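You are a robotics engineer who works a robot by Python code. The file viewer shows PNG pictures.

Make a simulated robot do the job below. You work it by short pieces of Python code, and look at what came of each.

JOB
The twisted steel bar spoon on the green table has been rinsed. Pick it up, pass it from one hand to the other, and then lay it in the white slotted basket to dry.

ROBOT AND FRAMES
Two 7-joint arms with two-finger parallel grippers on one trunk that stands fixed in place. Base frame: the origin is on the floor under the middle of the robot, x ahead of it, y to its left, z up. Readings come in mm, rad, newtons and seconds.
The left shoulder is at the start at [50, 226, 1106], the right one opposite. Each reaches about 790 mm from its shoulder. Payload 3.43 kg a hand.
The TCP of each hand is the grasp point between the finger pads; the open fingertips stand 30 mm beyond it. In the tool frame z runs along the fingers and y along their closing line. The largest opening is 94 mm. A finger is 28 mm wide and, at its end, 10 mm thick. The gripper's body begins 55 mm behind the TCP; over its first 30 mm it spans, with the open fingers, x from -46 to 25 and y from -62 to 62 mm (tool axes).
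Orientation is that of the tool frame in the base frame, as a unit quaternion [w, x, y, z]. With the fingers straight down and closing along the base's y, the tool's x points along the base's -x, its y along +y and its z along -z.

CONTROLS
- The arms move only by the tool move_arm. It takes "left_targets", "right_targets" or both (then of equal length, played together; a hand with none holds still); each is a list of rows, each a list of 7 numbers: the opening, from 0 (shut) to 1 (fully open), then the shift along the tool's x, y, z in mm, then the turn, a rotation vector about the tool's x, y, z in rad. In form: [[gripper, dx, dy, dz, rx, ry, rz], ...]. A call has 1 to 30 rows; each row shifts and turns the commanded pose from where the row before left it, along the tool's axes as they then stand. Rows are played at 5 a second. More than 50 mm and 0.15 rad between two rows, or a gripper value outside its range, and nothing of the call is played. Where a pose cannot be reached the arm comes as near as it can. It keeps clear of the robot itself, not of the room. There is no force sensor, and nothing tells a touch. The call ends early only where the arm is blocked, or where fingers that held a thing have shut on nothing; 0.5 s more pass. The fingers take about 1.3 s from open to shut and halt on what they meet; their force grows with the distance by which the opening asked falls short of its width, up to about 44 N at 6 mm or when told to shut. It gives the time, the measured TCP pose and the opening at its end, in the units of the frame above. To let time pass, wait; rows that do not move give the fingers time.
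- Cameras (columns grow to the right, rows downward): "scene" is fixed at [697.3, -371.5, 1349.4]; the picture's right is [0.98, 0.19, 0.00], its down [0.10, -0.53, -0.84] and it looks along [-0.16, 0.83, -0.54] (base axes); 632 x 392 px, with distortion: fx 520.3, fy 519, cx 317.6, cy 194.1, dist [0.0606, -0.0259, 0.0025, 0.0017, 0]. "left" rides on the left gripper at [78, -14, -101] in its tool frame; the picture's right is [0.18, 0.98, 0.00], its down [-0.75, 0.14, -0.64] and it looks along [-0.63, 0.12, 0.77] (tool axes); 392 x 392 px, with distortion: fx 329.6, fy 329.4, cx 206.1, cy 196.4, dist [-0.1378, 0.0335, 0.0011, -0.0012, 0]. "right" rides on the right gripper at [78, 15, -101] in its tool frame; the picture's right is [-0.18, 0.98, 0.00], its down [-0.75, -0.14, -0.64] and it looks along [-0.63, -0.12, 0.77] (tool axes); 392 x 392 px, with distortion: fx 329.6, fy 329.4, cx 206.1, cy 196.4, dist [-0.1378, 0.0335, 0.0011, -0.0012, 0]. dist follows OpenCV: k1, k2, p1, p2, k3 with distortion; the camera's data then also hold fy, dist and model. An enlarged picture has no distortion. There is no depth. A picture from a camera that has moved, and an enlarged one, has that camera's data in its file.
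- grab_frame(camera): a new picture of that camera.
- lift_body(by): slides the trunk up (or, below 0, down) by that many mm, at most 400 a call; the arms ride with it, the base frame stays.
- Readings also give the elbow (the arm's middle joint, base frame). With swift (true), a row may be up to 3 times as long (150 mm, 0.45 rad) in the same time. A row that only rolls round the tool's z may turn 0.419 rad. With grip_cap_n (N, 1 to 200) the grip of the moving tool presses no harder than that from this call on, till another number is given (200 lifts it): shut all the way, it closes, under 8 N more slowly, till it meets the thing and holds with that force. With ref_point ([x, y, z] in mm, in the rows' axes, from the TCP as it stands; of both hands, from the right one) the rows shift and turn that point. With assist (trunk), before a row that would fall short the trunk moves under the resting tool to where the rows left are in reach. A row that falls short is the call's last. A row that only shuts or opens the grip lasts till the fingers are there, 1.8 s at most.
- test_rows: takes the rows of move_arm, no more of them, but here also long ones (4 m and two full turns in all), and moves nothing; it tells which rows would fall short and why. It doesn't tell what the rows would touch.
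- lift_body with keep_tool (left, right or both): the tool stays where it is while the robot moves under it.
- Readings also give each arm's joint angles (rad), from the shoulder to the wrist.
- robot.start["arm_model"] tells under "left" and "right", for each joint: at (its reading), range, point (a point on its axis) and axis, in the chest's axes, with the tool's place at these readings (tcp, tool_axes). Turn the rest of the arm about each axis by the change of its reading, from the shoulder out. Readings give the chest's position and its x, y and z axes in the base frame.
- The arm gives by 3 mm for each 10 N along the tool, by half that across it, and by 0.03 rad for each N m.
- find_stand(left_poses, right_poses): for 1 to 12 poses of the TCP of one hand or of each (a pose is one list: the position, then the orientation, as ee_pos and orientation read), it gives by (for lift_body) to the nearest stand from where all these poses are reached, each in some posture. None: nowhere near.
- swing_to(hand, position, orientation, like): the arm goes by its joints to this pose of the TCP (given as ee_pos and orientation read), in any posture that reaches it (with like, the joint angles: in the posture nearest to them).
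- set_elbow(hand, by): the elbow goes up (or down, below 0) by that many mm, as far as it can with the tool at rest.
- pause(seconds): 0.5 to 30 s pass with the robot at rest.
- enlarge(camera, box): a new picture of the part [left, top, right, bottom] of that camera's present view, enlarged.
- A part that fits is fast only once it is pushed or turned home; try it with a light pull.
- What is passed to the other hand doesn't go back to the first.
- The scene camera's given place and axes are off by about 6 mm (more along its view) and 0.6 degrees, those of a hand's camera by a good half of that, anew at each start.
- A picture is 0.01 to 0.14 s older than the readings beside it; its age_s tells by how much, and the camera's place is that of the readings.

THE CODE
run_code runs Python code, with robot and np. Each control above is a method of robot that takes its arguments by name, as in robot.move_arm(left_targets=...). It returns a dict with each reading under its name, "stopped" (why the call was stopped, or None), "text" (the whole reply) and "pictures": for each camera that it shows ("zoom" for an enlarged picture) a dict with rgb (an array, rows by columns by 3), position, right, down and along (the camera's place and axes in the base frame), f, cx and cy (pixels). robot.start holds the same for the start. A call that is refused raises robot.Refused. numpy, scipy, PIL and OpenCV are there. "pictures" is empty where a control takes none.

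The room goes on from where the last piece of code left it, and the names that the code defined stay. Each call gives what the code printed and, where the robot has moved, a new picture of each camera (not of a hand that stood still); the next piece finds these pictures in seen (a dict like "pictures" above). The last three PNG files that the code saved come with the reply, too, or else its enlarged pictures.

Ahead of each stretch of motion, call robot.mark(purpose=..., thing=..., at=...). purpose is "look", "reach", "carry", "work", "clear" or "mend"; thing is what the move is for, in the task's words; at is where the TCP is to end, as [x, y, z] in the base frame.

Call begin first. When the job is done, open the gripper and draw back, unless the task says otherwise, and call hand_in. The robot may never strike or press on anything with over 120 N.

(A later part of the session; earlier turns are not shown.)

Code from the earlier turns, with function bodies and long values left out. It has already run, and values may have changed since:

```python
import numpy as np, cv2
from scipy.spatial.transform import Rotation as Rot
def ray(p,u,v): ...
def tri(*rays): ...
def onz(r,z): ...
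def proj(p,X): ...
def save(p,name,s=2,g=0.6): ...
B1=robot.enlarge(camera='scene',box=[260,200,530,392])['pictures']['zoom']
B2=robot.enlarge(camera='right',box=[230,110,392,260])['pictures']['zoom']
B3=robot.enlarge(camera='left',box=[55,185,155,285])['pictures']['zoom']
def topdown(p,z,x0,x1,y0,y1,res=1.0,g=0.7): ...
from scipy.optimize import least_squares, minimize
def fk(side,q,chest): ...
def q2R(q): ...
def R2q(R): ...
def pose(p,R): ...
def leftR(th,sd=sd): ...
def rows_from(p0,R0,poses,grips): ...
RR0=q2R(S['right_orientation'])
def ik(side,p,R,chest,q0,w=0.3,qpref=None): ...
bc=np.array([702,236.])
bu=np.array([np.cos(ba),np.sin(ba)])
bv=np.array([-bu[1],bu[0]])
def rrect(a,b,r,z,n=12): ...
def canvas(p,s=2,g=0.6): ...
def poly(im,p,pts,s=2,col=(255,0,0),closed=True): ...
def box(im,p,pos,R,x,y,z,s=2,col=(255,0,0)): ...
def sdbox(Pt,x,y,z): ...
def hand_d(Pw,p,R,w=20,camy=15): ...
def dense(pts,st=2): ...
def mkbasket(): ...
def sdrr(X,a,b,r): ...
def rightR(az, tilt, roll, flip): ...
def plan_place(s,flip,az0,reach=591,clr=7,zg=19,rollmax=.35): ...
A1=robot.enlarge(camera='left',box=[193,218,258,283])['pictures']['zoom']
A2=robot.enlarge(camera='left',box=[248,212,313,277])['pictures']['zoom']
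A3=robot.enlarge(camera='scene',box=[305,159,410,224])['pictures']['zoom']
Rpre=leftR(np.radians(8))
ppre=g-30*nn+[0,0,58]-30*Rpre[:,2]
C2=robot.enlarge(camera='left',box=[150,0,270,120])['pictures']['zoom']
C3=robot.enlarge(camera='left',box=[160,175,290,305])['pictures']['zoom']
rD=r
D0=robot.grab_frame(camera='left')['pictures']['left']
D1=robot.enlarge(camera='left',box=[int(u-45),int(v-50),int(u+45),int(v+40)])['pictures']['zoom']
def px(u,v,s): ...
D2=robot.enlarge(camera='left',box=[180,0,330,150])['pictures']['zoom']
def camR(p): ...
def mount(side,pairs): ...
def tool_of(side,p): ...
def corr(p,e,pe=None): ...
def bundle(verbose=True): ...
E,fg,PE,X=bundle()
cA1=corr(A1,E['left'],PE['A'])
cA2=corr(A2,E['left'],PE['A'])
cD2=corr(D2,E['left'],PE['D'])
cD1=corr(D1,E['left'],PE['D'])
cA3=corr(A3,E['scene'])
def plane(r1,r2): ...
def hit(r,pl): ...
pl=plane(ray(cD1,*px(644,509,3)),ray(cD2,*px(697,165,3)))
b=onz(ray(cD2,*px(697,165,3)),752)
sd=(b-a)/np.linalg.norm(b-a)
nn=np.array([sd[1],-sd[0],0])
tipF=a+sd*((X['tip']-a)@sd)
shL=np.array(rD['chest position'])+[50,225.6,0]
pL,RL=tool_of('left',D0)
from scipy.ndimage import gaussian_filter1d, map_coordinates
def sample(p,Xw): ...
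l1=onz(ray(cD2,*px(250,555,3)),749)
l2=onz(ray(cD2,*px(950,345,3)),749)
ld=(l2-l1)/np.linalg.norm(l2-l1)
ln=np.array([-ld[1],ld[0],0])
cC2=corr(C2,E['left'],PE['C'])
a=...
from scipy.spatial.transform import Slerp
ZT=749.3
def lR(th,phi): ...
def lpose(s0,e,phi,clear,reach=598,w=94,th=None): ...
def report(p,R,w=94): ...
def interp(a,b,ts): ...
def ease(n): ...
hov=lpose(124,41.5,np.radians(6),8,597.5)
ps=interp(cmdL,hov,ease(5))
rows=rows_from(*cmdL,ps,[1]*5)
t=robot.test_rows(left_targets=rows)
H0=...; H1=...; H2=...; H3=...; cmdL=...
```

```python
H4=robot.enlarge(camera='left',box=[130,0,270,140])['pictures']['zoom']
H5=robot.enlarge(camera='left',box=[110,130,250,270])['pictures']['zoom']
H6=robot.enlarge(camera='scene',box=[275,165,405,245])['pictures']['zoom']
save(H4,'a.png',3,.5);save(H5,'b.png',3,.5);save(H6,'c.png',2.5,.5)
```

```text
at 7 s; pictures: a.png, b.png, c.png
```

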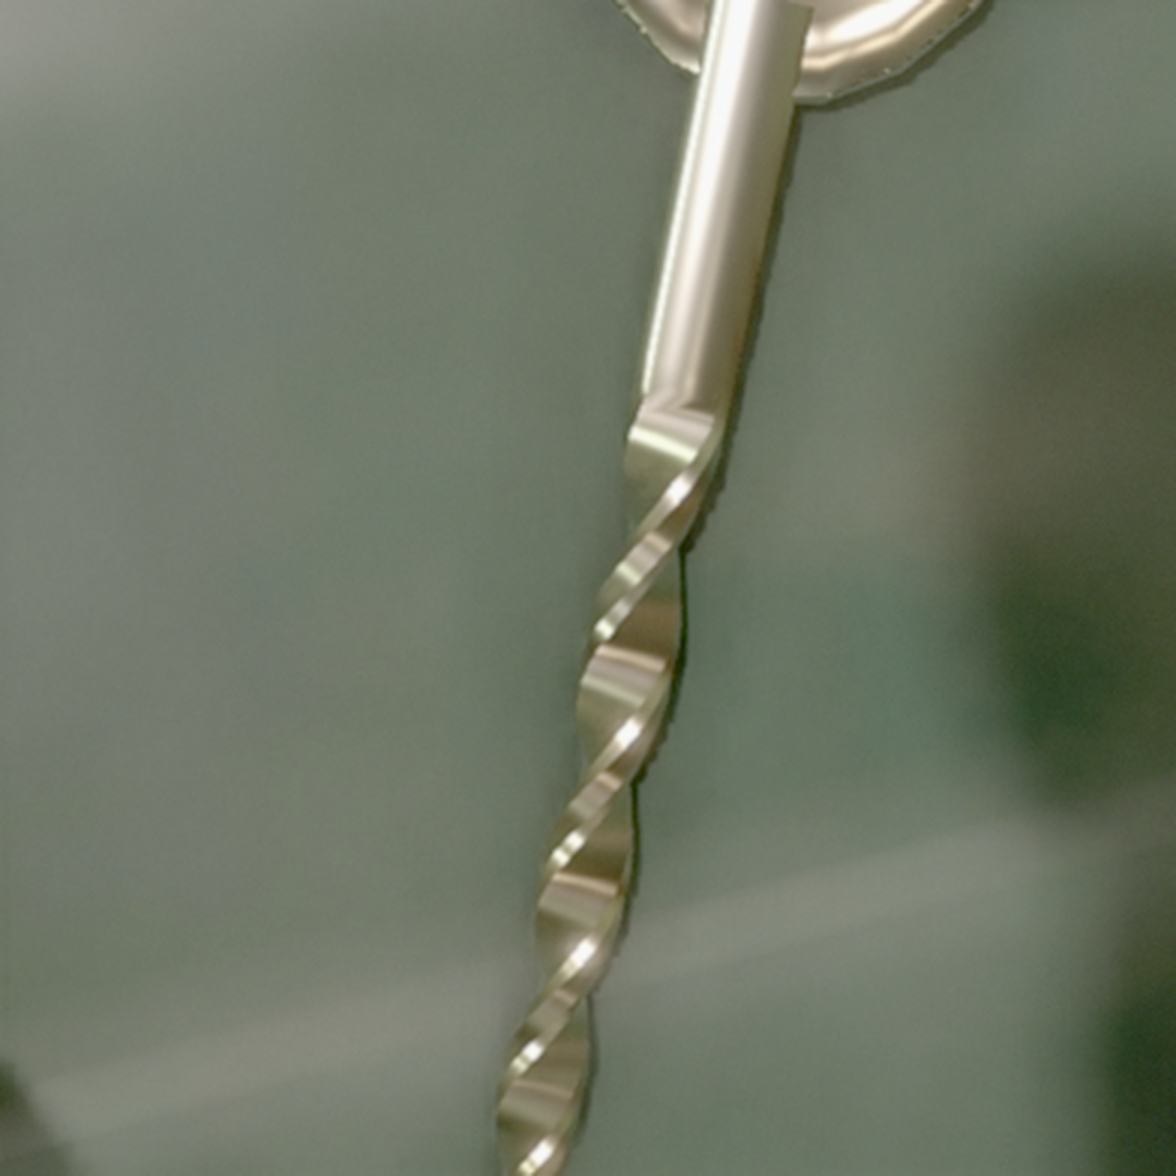

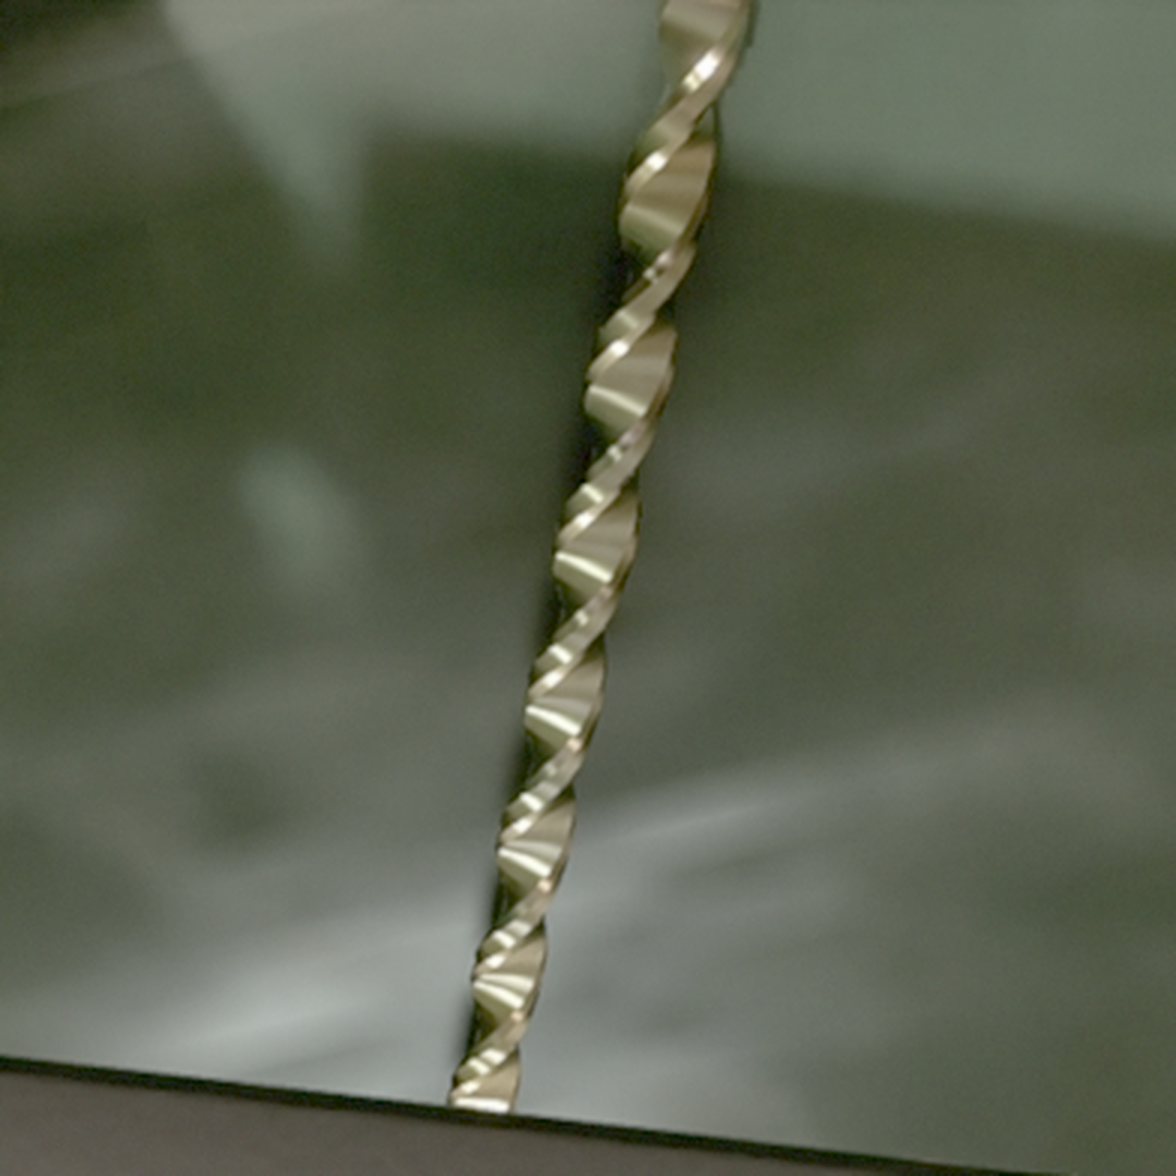

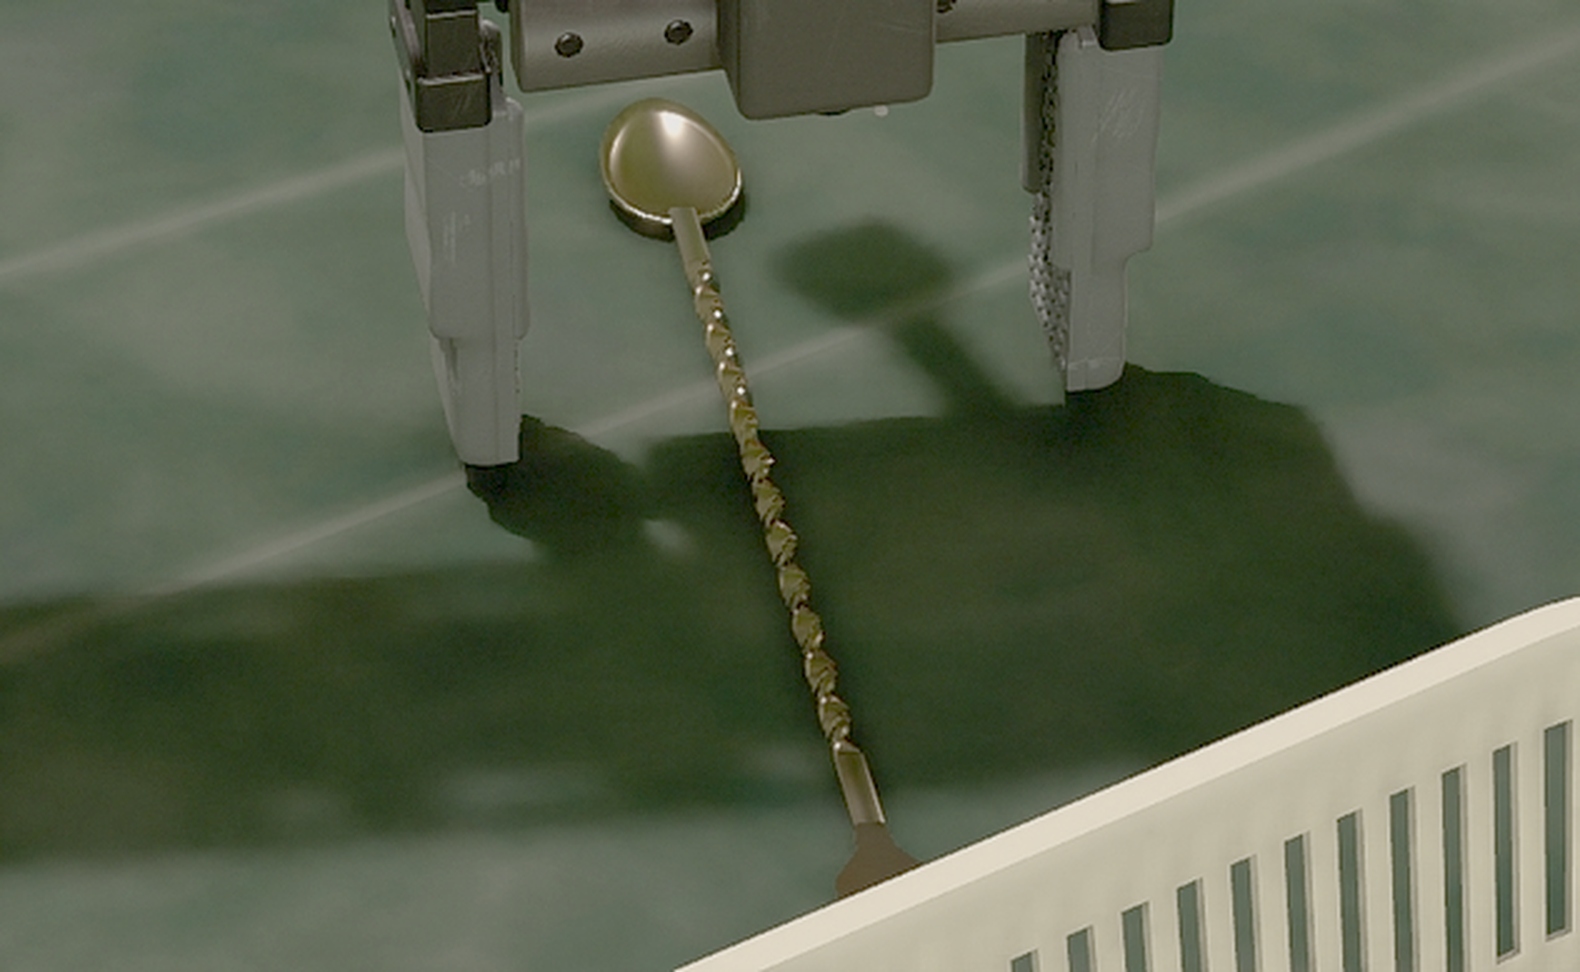

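```python
cH4=corr(H4,E['left']);cH5=corr(H5,E['left']);cH6=corr(H6,E['scene']);cH2=corr(H2,E['scene']);cH1=corr(H1,E['left'])
tip_old,sd_old,nn_old=tipF.copy(),sd.copy(),nn.copy()
loc=lambda Q:np.round([(Q-tip_old)@sd_old,(Q-tip_old)@nn_old,Q[2]],1)
print('end of neck at bowl',tri(ray(cH4,*px(762,2,3)),ray(cH2,*px(693,405,2.5))))
a=onz(ray(cH4,*px(630,675,3)),752.9);b=onz(ray(cH5,*px(511,968,3)),751.8)
print(loc(a),loc(b),'neck',loc(onz(ray(cH6,*px(871,824,2.5)),752.7)),'bowl neck',loc(onz(ray(cH4,*px(762,2,3)),754)),loc(onz(ray(cH2,*px(693,405,2.5)),754)),'old',loc(onz(ray(cA3,*px(637,190,2.5)),754)),loc(X['neck']))
pH,RH=tool_of('left',H0)
for (sx,sy),uv in [((-1,-1),(493,718)),((-1,1),(1167,632))]:
    Q=pH+RH@[sx*fg[0],sy*(47+fg[1]),fg[2]];print(Q,(proj(cH2,Q)+.5)*2.5-.5,uv)
# shadow of far finger corners, and of the camera
Q1=pH+RH@[fg[0],47+fg[1],fg[2]];Q2=pH+RH@[-fg[0],47+fg[1],fg[2]]
camsh=onz(ray(cH2,*px(915,482,2.5)),ZT);L=(camsh-H0['position']);L/=-L[2];print('light',L)
print(tri((Q1,L/np.linalg.norm(L)),ray(cH1,*px(530,238,3))),tri((Q2,L/np.linalg.norm(L)),ray(cH2,*px(1167,650,2.5))))
l1=onz(ray(cD2,*px(250,555,3)),749.5);l2=onz(ray(cD2,*px(950,345,3)),749.5)
cH3=corr(H3,E['left']);c0=(l1+l2)/2+14*ld
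for nm,pic in [('A',cA2),('D',cD2),('S',cA3),('H',cH3)]:
    t=np.arange(-10,10,.1);aa=np.arange(-4,4,.25)
    prof=np.nanmean(sample(pic,c0+t[:,None,None]*ln+aa[None,:,None]*ld),1)
    s_=least_squares(lambda v:v[0]+v[1]*t+v[2]*np.exp(-(t-v[3])**2/2/v[4]**2)-prof,[prof.min(),0,10,t[prof.argmax()],1.5])
    d=c0-pic['position'];print(nm,s_.x[2:],'slope',round((d@ln)/d[2],3))
```

```text
end of neck at bowl (array([548.163, 592.885, 754.842]), [0.16855226886259966, 0.16855226886270208])
[155.4 -46.4 752.9] [ 57.  -49.3 751.8] neck [  2.8 -51.  752.7] bowl neck [186.6 -45.8 754. ] [188.  -45.3 754. ] old [226.1  -0.3 754. ] [ 39.9  -0.  752.7]
[534.218 506.259 755.164] [491.321 714.917] (493, 718)
[623.651 539.284 759.191] [1163.706  626.98 ] (1167, 632)
light [ 0.341 -0.016 -1.   ]
(array([617.192, 564.556, 752.473]), [0.212149083024213, 0.21214908302441057]) (array([624.569, 539.15 , 755.647]), [0.2852719410344498, 0.2852719410343259])
A [14.281 -0.629  3.656] slope 0.301
D [27.469 -0.721  3.11 ] slope 0.379
S [21.112 -0.524  2.816] slope -1.235
H [22.86  -0.421  2.747] slope 0.364
at 7 s; pictures: none, as the robot has not moved
```

```python
d=a-b;d[2]=0;sd=d/np.linalg.norm(d);nn=np.array([sd[1],-sd[0],0])
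bn=np.array([548.16,592.9,752.]);a2=a.copy();a2[2]=752
tipF=a2+sd*((bn-a2)@sd-224.7);print(tipF,sd)
SL=138
gp=lpose(SL,0,0,0.5,596.5,w=22);report(*gp,22)
act=(np.array([574.3,532.2,788.2]),RH)
ps=interp(act,gp,ease(5))
for (p,R),w in zip(ps,[94,85,70,55,35]): print(min((p+R@np.array([x,y,30]))[2] for x in(-14,14) for y in(-w/2-10,w/2+10))-ZT)
rows=rows_from(*act,ps,[.85,.7,.54,.38,.22])
t=robot.test_rows(left_targets=rows);print(t['text'])
if t['text'].startswith('every'):
    robot.mark(purpose='reach',thing='twisted steel bar spoon',at=[float(v) for v in gp[0]])
    r=robot.move_arm(left_targets=rows);rG=r;cmdL=gp;print(r['text'])
    J0=robot.grab_frame(camera='left')['pictures']['left'];print(tool_of('left',J0)[0],gp[0]);report(*tool_of('left',J0),r['left_width'])
    J1=robot.enlarge(camera='left',box=[120,80,290,250])['pictures']['zoom']
    J2=robot.enlarge(camera='scene',box=[285,165,390,230])['pictures']['zoom']
    save(J1,'a.png',3,.5);save(J2,'b.png',2.5,.5)
```

```text
[619.977 379.986 752.   ] [-0.318  0.948  0.   ]
near outer [array([124.3, -20. ,   0.5]), array([151.7, -20. ,   0.5])]
near inner [array([124.3, -11. ,   0.7]), array([151.7, -11. ,   0.7])]
far inner [array([124.3,  11. ,   1. ]), array([151.7,  11. ,   1. ])]
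wrist 596.5 z axis [ 0.016  0.005 -1.   ]
4.418366743109459
3.350684816792068
2.1857047397963925
1.0800369952281699
0.3730125988425925
every row is in reach
t: 8.6
left_ee_pos: [574.2, 510.0, 781.8]
left_orientation: [0.003, 0.584, 0.812, 0.007]
left_width: 20.5
left_joint angles: [1.487, 0.679, -1.236, 0.389, 1.283, -1.6, -1.553]
left_elbow: [297.8, 401.3, 961.9]
right_ee_pos: [407.1, 56.3, 882.6]
right_orientation: [0.0, 0.0, 1.0, -0.001]
right_width: 94.3
right_joint angles: [1.621, 0.056, -1.318, 1.501, -1.536, 1.829, -1.684]
right_elbow: [353.6, -221.2, 997.6]
left joints allow a turn about the tool's z of: [1.396, -4.538]
trunk travel left (down, up): [-2.0, 264.0]
chest position: [-1.1, -1.7, 977.5]
chest axes: [[1.0, 0.0, 0.0001], [0.0, 1.0, -0.0001], [-0.0001, 0.0001, 1.0]]
[575.472 509.255 781.836] [575.562 510.644 780.134]
near outer [array([123. , -19.8,   2.2]), array([150.4, -19.8,   2.3])]
near inner [array([123. , -10.8,   2.4]), array([150.4, -10.8,   2.4])]
far inner [array([123. ,   9.7,   2.7]), array([150.4,   9.6,   2.7])]
wrist 596.0 z axis [ 0.014  0.005 -1.   ]
at 9 s; pictures: scene, left, a.png, b.png
```

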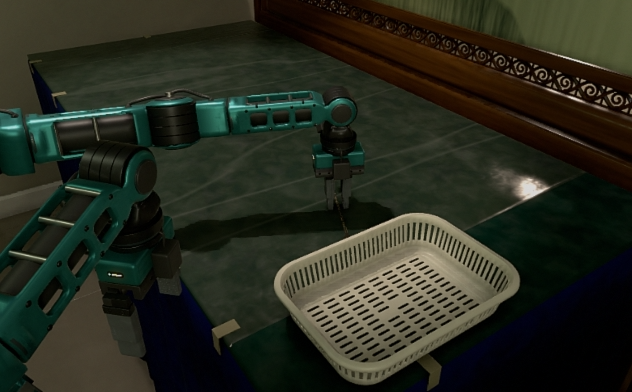

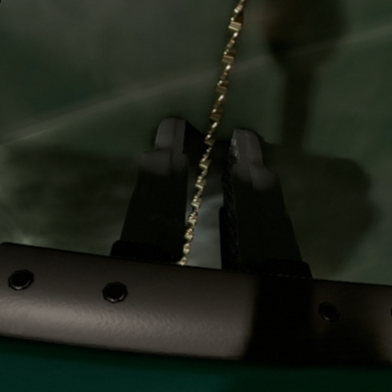

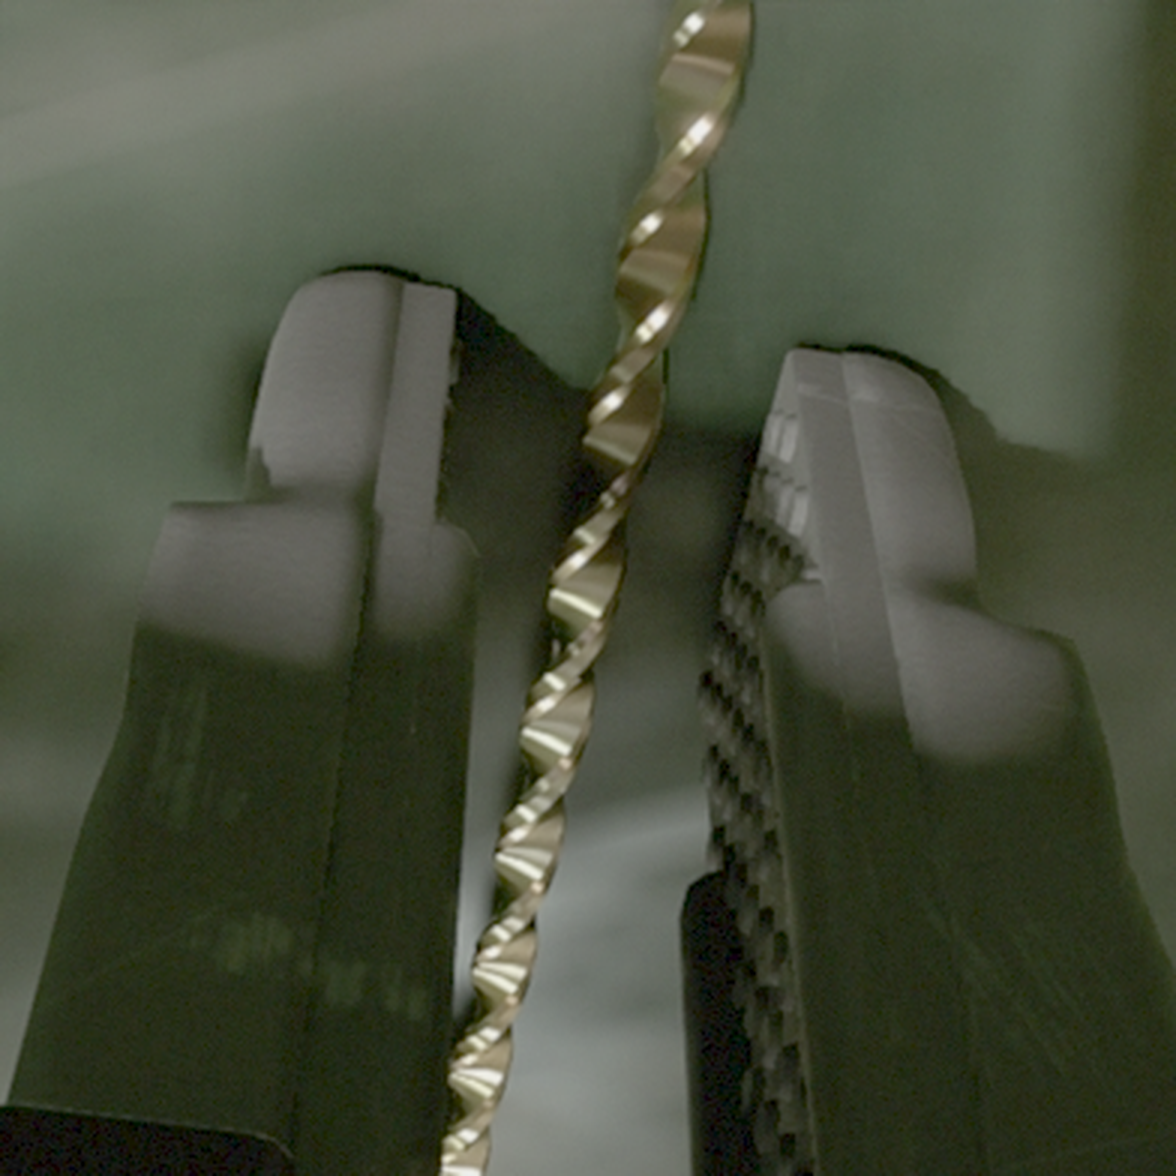

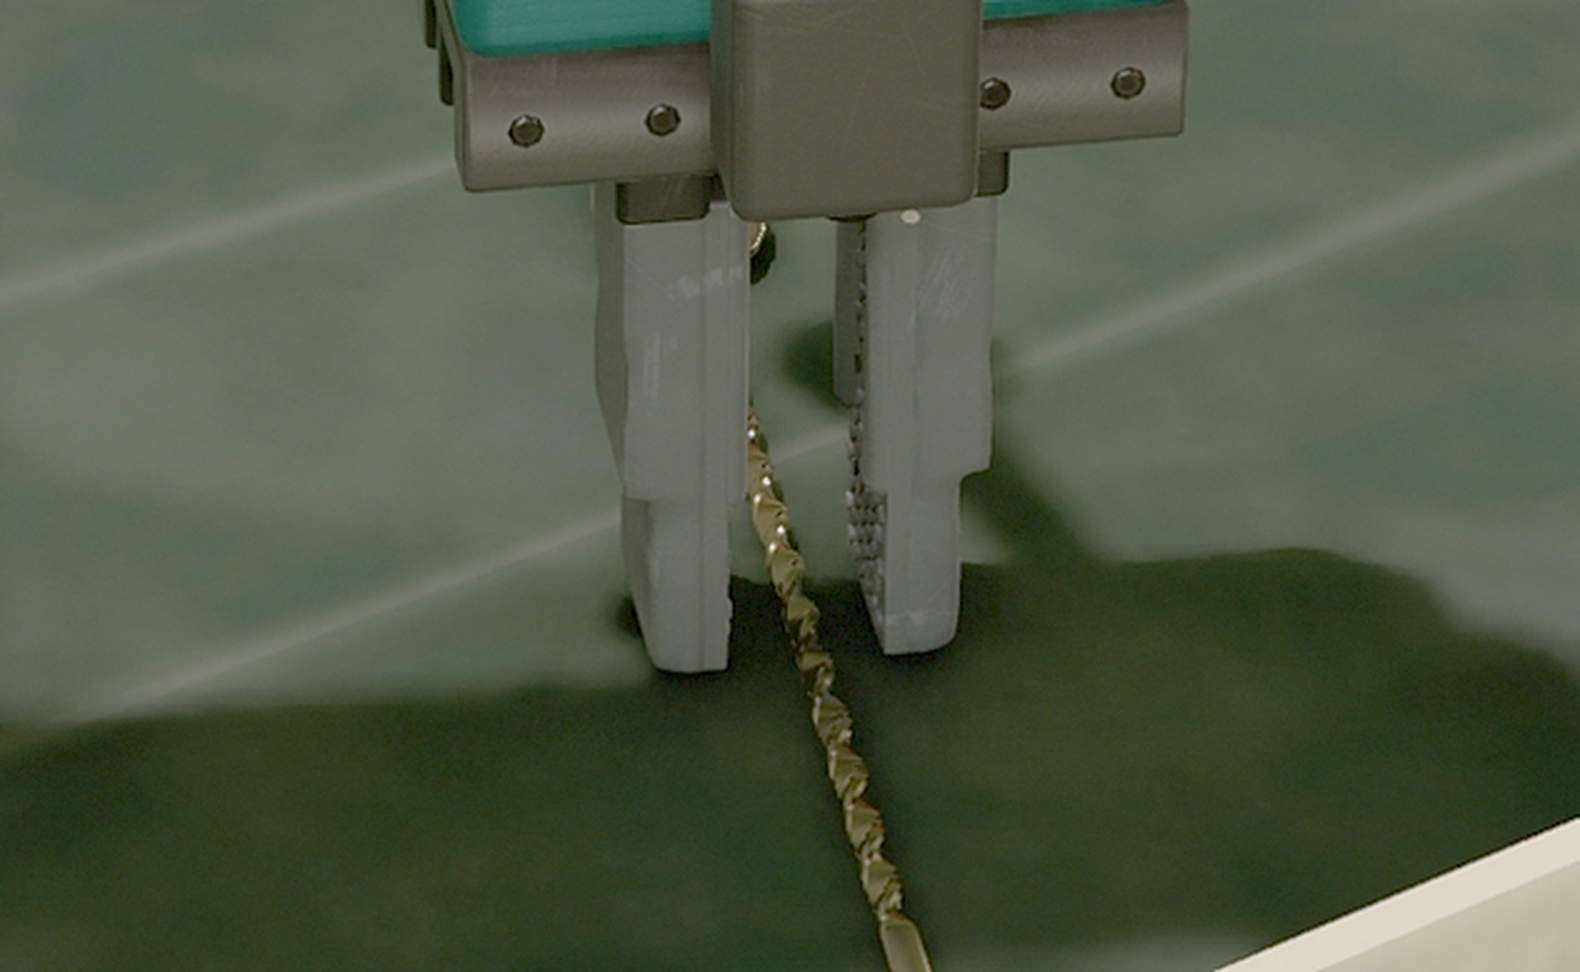

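```python
robot.mark(purpose='reach',thing='twisted steel bar spoon',at=[575.3,510.0,779.4])
r=robot.move_arm(left_targets=[[.15,0,0,2.7,0,0,0]])
K0=robot.grab_frame(camera='left')['pictures']['left'];zz=(r['left_ee_pos'][2]+tool_of('left',K0)[0][2])/2
print(r['left_ee_pos'],tool_of('left',K0)[0],r['left_width'],r['stopped'])
if zz<780.2:
    r=robot.move_arm(left_targets=[[0,0,0,0,0,0,0]],grip_cap_n=30);print(r['text'])
J1=robot.enlarge(camera='left',box=[120,80,290,250])['pictures']['zoom']
J2=robot.enlarge(camera='scene',box=[285,165,390,230])['pictures']['zoom']
save(J1,'a.png',3,.5);save(J2,'b.png',2.5,.5)
```

```text
[572.1, 509.8, 780.3] [572.916 510.08  780.856] 14.4 None
at 9 s; pictures: scene, left, a.png, b.png
```

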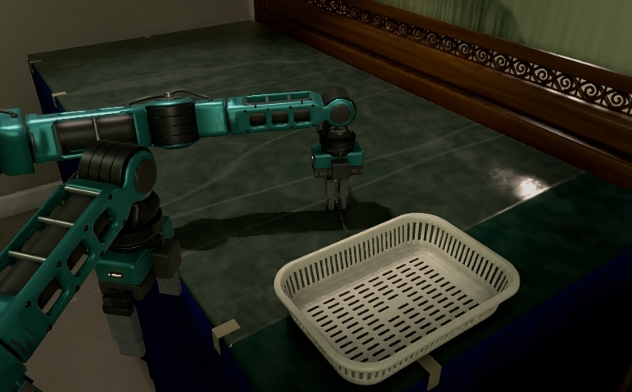

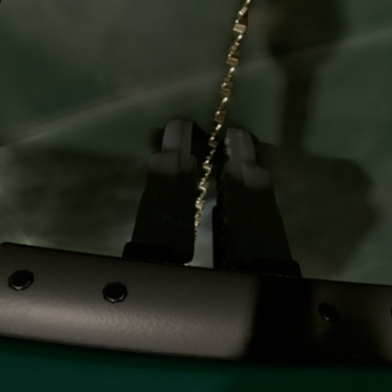

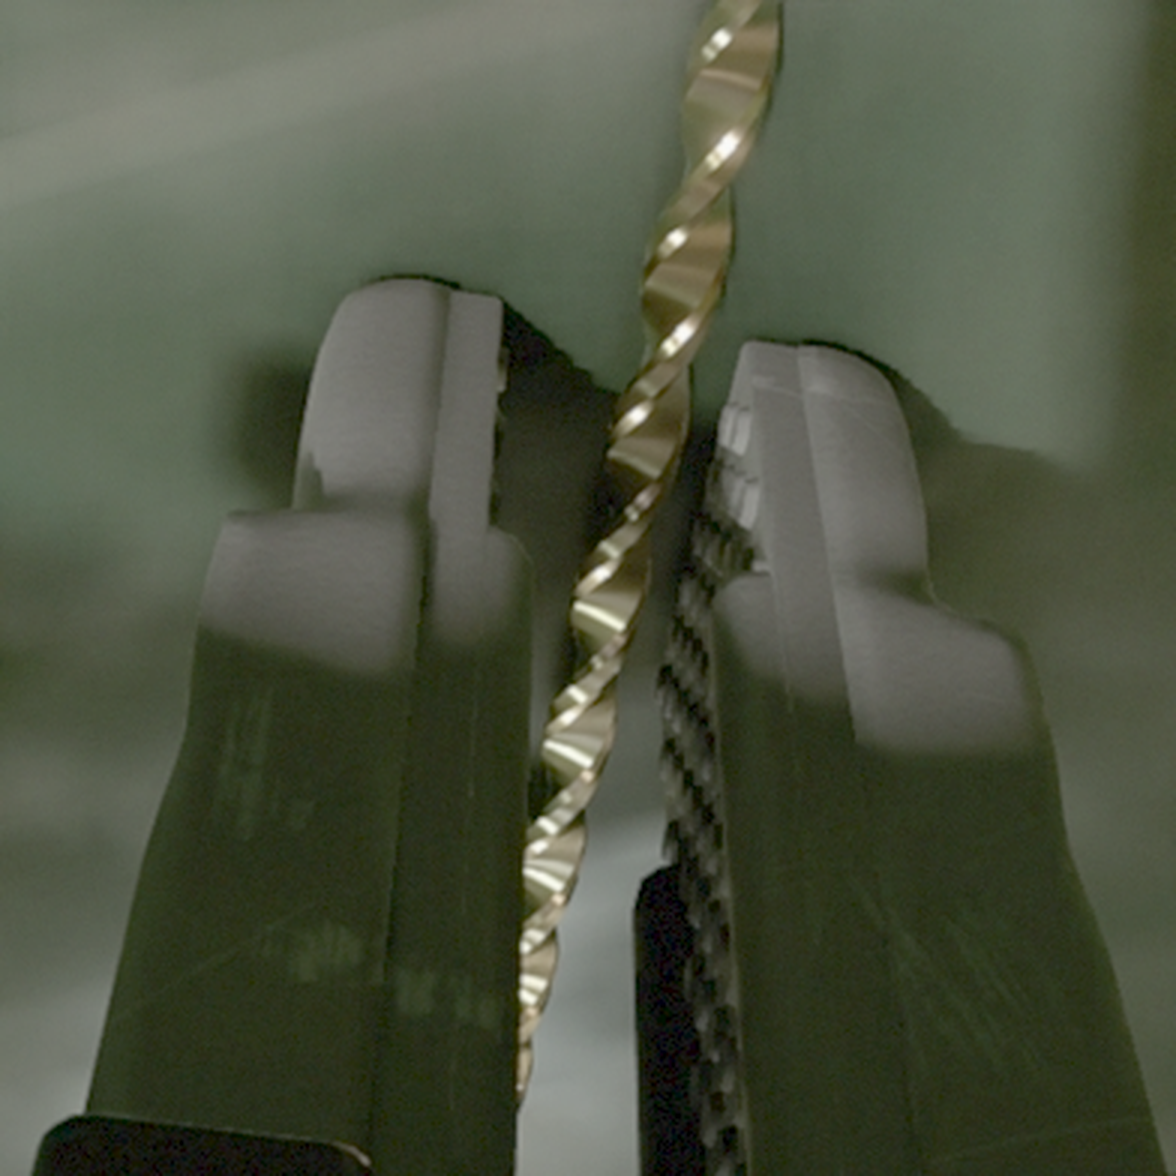

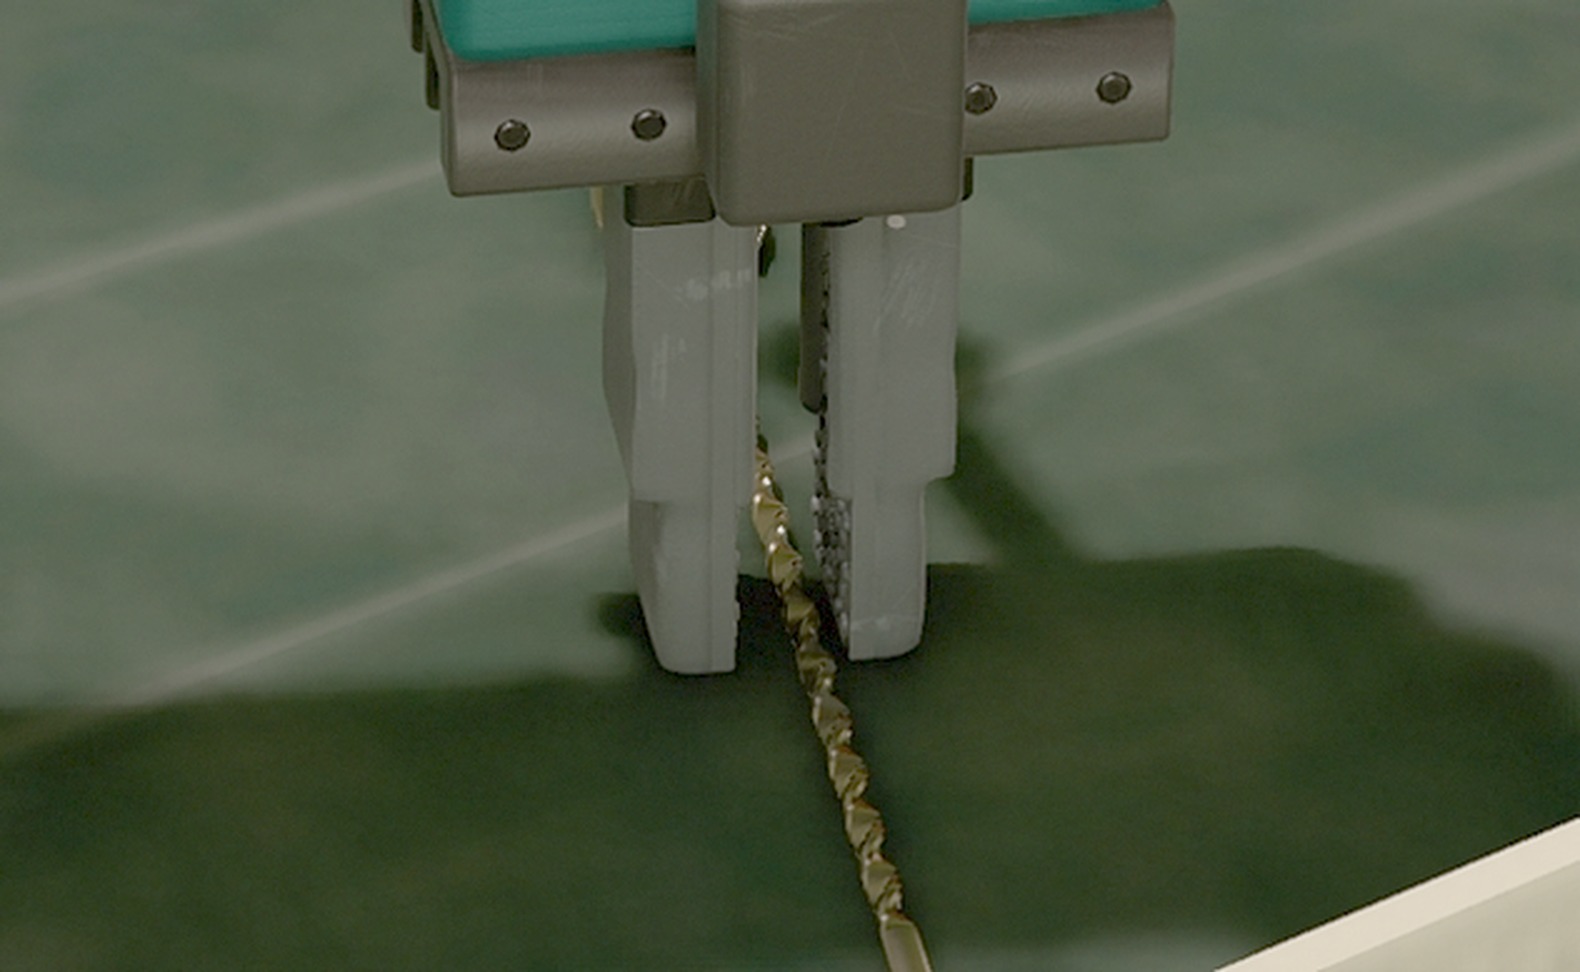

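```python
r=robot.move_arm(left_targets=[[0,0,0,0,0,0,0]],grip_cap_n=30);rK=r;print(r['text'])
J1=robot.enlarge(camera='left',box=[120,80,290,250])['pictures']['zoom']
J2=robot.enlarge(camera='scene',box=[285,175,390,240])['pictures']['zoom']
print(tool_of('left',J1))
save(J1,'a.png',3,.5);save(J2,'b.png',2.5,.5)
```

```text
t: 10.7
left_ee_pos: [572.2, 510.1, 780.3]
left_orientation: [0.005, 0.583, 0.813, 0.004]
left_width: 3.6
left_joint angles: [1.482, 0.686, -1.232, 0.398, 1.285, -1.604, -1.55]
left_elbow: [298.6, 400.4, 961.6]
right_ee_pos: [406.9, 56.0, 882.8]
right_orientation: [0.0, 0.0, 1.0, -0.001]
right_width: 94.3
right_joint angles: [1.621, 0.056, -1.318, 1.501, -1.536, 1.829, -1.684]
right_elbow: [353.6, -221.2, 997.6]
left joints allow a turn about the tool's z of: [1.396, -4.538]
trunk travel left (down, up): [-2.0, 264.0]
chest position: [-1.3, -2.0, 977.5]
chest axes: [[1.0, 0.0, 0.0005], [0.0, 1.0, 0.0003], [-0.0005, -0.0003, 1.0]]
(array([573.022, 510.326, 780.805]), array([[-0.324,  0.946,  0.011],
       [ 0.946,  0.324,  0.002],
       [-0.001,  0.011, -1.   ]]))
at 11 s; pictures: scene, left, a.png, b.png
```

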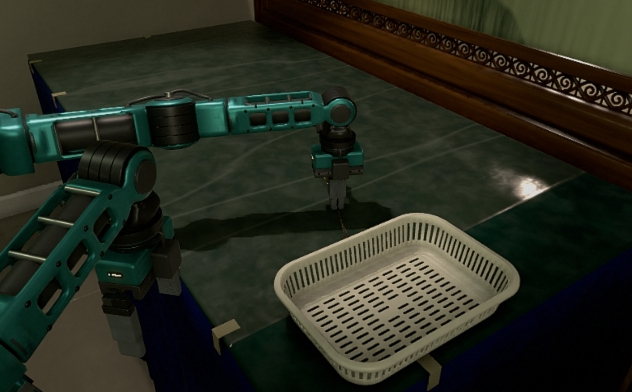

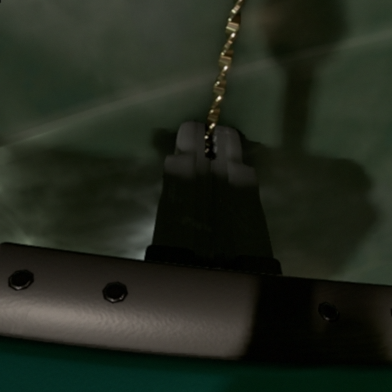

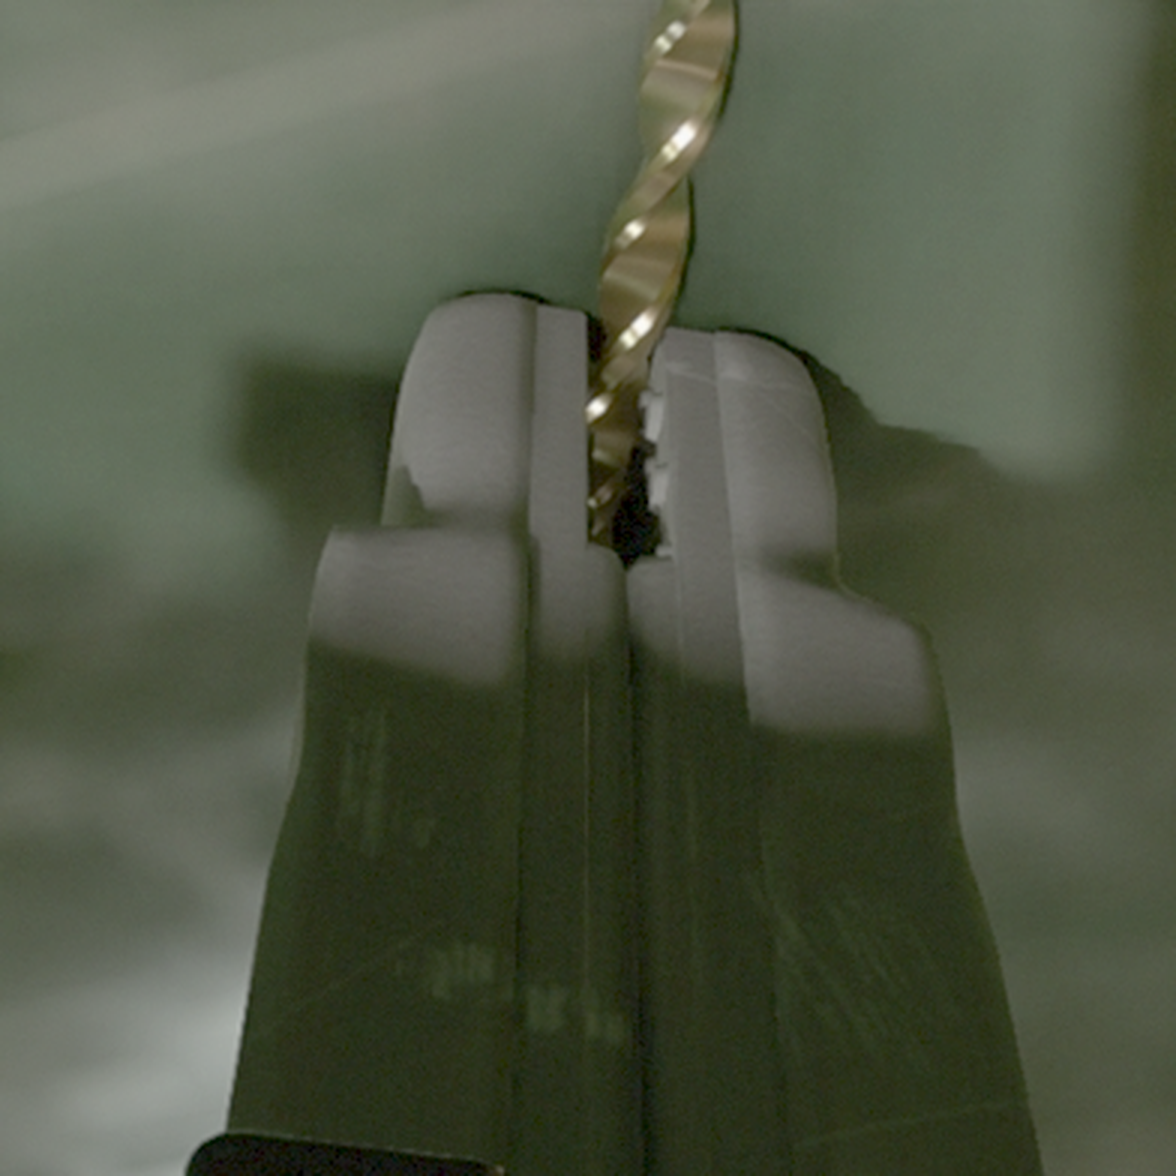

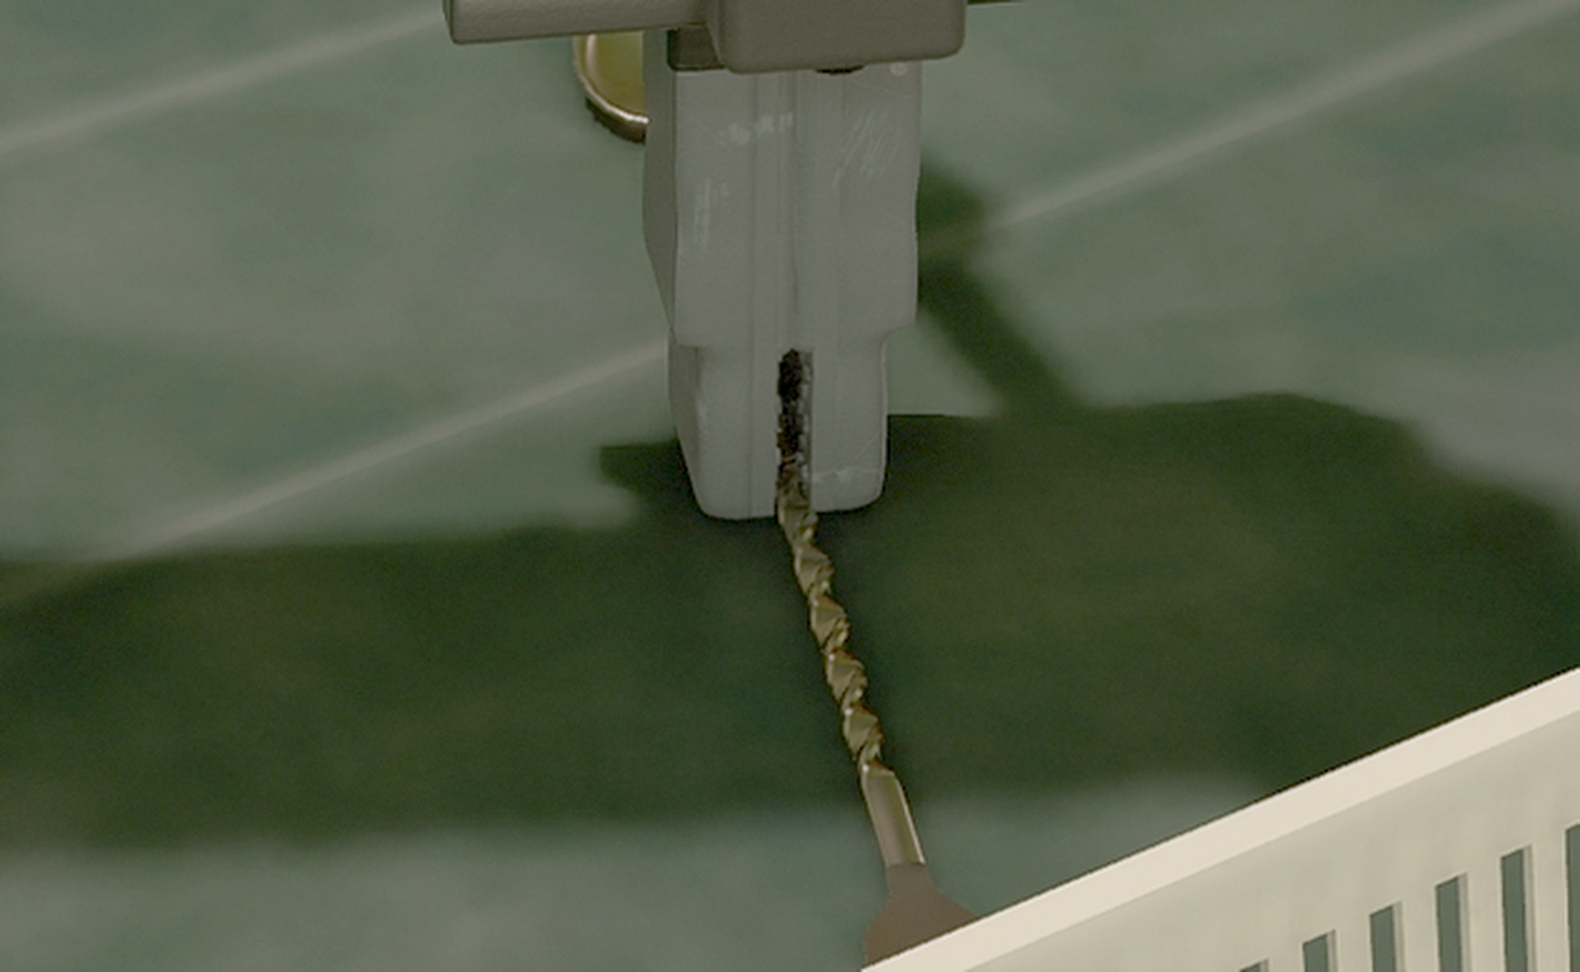

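```python
cB1=corr(B1,E['scene']);cC3=corr(C3,E['left'],PE['C']);cB3=corr(B3,E['left'],PE['A']);cB2=corr(B2,E['right'],PE['rA'])
sc=[(712,246),(732,261),(752,277),(773,293),(793,309),(815,326),(837,342),(858,360),(882,377),(904,395)]
for k in range(4):
    print(k,tri(ray(cB1,*px(*sc[k],2)),ray(cC3,*px(553,528,3))),tri(ray(cB1,*px(*sc[k+5],2)),ray(cC3,*px(620,752,3))))
def bl(Q): return np.round([(Q[:2]-bc)@bu,(Q[:2]-bc)@bv,Q[2]],1)
print('centre',bl(onz(ray(cB1,*px(628,438,2)),753)))
for z in (812,816,820):
    print(z,'scene',[bl(onz(ray(cB1,*px(u,v,2)),z)) for u,v in [(215,243),(660,65),(1105,255),(170,415),(400,666)]])
    print('   L',[bl(onz(ray(cB3,*px(u,v,2)),z)) for u,v in [(200,315),(490,545),(180,375),(385,533)]],[bl(onz(ray(cC3,*px(u,v,3)),z)) for u,v in [(0,562),(0,642),(1067,890),(1007,885)]])
    print('   R',[bl(onz(ray(cB2,*px(u,v,2)),z)) for u,v in [(110,540),(370,295),(200,510),(375,355)]])
ZG=20;SR=60
def hand_poses(G,az,tilt=np.radians(45)):
    f=np.array([np.cos(az),np.sin(az),0]);Rl=leftR(0,f);pl_=G+(SL-SR)*f-28*Rl[:,2]
    Rr=rightR(az,tilt,0,0);return (pl_,Rl),(G-ZG*Rr[:,2],Rr)
ch=np.array(rK['chest position']);qL=np.array(rK['left_joint angles']);qR=np.array(rK['right_joint angles'])
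cmdL=(np.array([574.8,509.8,779.0]),gp[1]);cmdR=(np.array([406.5,56,883.2]),RR0)
for G,az in [([460,235,860],65),([470,250,860],70),([450,230,860],55),([480,270,860],75)]:
    hl,hr=hand_poses(np.array(G,float),np.radians(az))
    ql,e1=ik('left',*hl,ch,qL);qr,e2=ik('right',*hr,ch,qR)
    print(G,az,ql,fk('left',ql,ch)[2][3].round(),qr,fk('right',qr,ch)[2][3].round(),round(e1+e2,2))
    pre=(hr[0]-60*hr[1][:,2],hr[1])
    print(robot.test_rows(left_targets=rows_from(*cmdL,[hl,hl],[0,0]),right_targets=rows_from(*cmdR,[pre,hr],[.4,.4]))['text'])
```

```text
0 (array([740.629, 346.777, 769.185]), [7.6616427401773874, 7.661642740177391]) (array([782.662, 304.119, 768.873]), [7.137427846479085, 7.137427846478967])
1 (array([747.345, 342.41 , 764.266]), [5.145854912532232, 5.145854912532309]) (array([789.755, 299.226, 764.365]), [4.716179768015898, 4.716179768015816])
2 (array([754.141, 337.804, 759.104]), [2.7307328823726738, 2.7307328823724695]) (array([796.78 , 293.921, 759.421]), [2.6748228314677753, 2.6748228314676163])
3 (array([761.145, 333.164, 753.958]), [0.13812550078214578, 0.13812550078181576]) (array([804.353, 288.728, 754.724]), [0.027658028126570765, 0.027658028126442524])
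centre [  4.2  -1.6 753. ]
812 scene [array([-103.3,  127.3,  812. ]), array([123.1, 121.2, 812. ]), array([180.9, -72.8, 812. ]), array([-166.2,   55.7,  812. ]), array([-162.6,  -79. ,  812. ])]
   L [array([-87.9, 115.9, 812. ]), array([-14.7, 114.1, 812. ]), array([-79.6, 101.4, 812. ]), array([-28.4, 100.1, 812. ])] [array([ 43.9, 115.6, 812. ]), array([ 38.8, 100.5, 812. ]), array([174.7, -20.7, 812. ]), array([165.5, -15.1, 812. ])]
   R [array([-163.5,  -59.8,  812. ]), array([-164.9,   41.4,  812. ]), array([-150.4,  -36.5,  812. ]), array([-150.2,   29.1,  812. ])]
816 scene [array([-105.8,  123.2,  816. ]), array([119. , 117.1, 816. ]), array([176.4, -75.5, 816. ]), array([-168.2,   52.1,  816. ]), array([-164.5,  -81.6,  816. ])]
   L [array([-90., 120., 816.]), array([-17.7, 118.2, 816. ]), array([-81.8, 105.6, 816. ]), array([-31.2, 104.4, 816. ])] [array([ 45.2, 119.9, 816. ]), array([ 40.2, 105. , 816. ]), array([174. , -14.3, 816. ]), array([164.9,  -8.8, 816. ])]
   R [array([-166.3,  -57.2,  816. ]), array([-167.7,   42.7,  816. ]), array([-153.3,  -34.2,  816. ]), array([-153.2,   30.6,  816. ])]
820 scene [array([-108.2,  119.1,  820. ]), array([114.9, 113. , 820. ]), array([171.9, -78.1, 820. ]), array([-170.1,   48.5,  820. ]), array([-166.5,  -84.2,  820. ])]
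   L [array([-92.1, 124.1, 820. ]), array([-20.7, 122.3, 820. ]), array([-84. , 109.9, 820. ]), array([-34.1, 108.7, 820. ])] [array([ 46.5, 124.1, 820. ]), array([ 41.6, 109.6, 820. ]), array([173.3,  -7.9, 820. ]), array([164.3,  -2.5, 820. ])]
   R [array([-169.1,  -54.5,  820. ]), array([-170.5,   44.1,  820. ]), array([-156.3,  -31.8,  820. ]), array([-156.1,   32.2,  820. ])]
[460, 235, 860] 65 [ 1.536  0.888 -1.19   1.51   1.525 -1.922 -1.397] [255. 448. 978.] [ 1.526 -0.067 -1.419  1.419 -1.929  0.982 -2.729] [ 350. -188.  967.] 0.0
every row is in reach
[470, 250, 860] 70 [ 1.536  0.906 -1.188  1.473  1.512 -1.922 -1.368] [251. 451. 978.] [ 1.5   -0.122 -1.377  1.286 -1.841  0.971 -2.941] [ 347. -171.  960.] 0.0
every row is in reach
[450, 230, 860] 55 [ 1.539  0.863 -1.195  1.511  1.527 -1.92  -1.545] [261. 442. 978.] [ 1.578 -0.076 -1.479  1.513 -2.071  1.042 -2.396] [ 350. -185.  982.] 0.0
every row is in reach
[480, 270, 860] 75 [ 1.536  0.928 -1.185  1.426  1.495 -1.922 -1.351] [246. 456. 978.] [ 1.684 -0.16  -1.622  1.214 -1.571  0.754 -2.982] [ 344. -159. 1010.] 19.38
right hand would fall short: row 1, 2 (row 1: joint 7 at its end (1 is at the shoulder); short by 5.0 mm and 0.052 rad; another posture of the arm reaches the last pose; with assist the robot looks for a place from which the rows are in reach)
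at 11 s; pictures: scene
```

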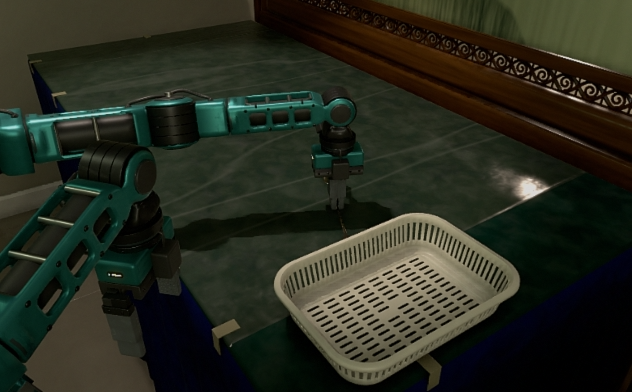

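```python
bc=bc+3.5*bu-1*bv
def mkbasket():
    return np.vstack([dense(rrect(*a)) for a in [(171,121,58,817),(165,115,52,821),(158,108,45,821),(155,105,42,808),(152,102,40,792),(148,98,36,775),(142,92,32,760)]])
BK=mkbasket()
Gh=np.array([455,245,860.]);azh=np.radians(55)
hl,hr=hand_poses(Gh,azh)
up=(cmdL[0]+[-14,-10,45],Rot.from_rotvec([0,0,-.06]).as_matrix()@cmdL[1])
ps=[(cmdL[0]+np.array(d),R) for d,(_,R) in zip([(-1.5,-.5,6),(-4,-2,18),(-8,-5,32),(-14,-10,45)],interp(cmdL,up,[0,.15,.5,1]))]
robot.mark(purpose='carry',thing='twisted steel bar spoon',at=[float(v) for v in up[0]])
r=robot.move_arm(left_targets=rows_from(*cmdL,ps,[0]*4));cmdL=up;print(r['text'],up[0])
J1=robot.enlarge(camera='left',box=[120,80,290,250])['pictures']['zoom']
J2=robot.enlarge(camera='scene',box=[265,145,410,235])['pictures']['zoom']
save(J1,'a.png',3,.5);save(J2,'b.png',2.5,.5)
```

```text
t: 12.0
left_ee_pos: [561.3, 499.3, 824.7]
left_orientation: [0.004, 0.608, 0.794, 0.008]
left_width: 3.6
left_joint angles: [1.515, 0.803, -1.206, 0.667, 1.285, -1.721, -1.475]
left_elbow: [275.3, 432.7, 972.7]
right_ee_pos: [407.2, 56.2, 882.5]
right_orientation: [0.0, 0.0, 1.0, -0.001]
right_width: 94.3
right_joint angles: [1.621, 0.056, -1.318, 1.501, -1.536, 1.829, -1.684]
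right_elbow: [353.6, -221.2, 997.6]
left joints allow a turn about the tool's z of: [1.396, -4.538]
trunk travel left (down, up): [-2.0, 264.0]
chest position: [-0.9, -1.8, 977.5]
chest axes: [[1.0, 0.0, -0.0001], [0.0, 1.0, 0.0], [0.0001, 0.0, 1.0]] [560.8 499.8 824. ]
at 12 s; pictures: scene, left, a.png, b.png
```

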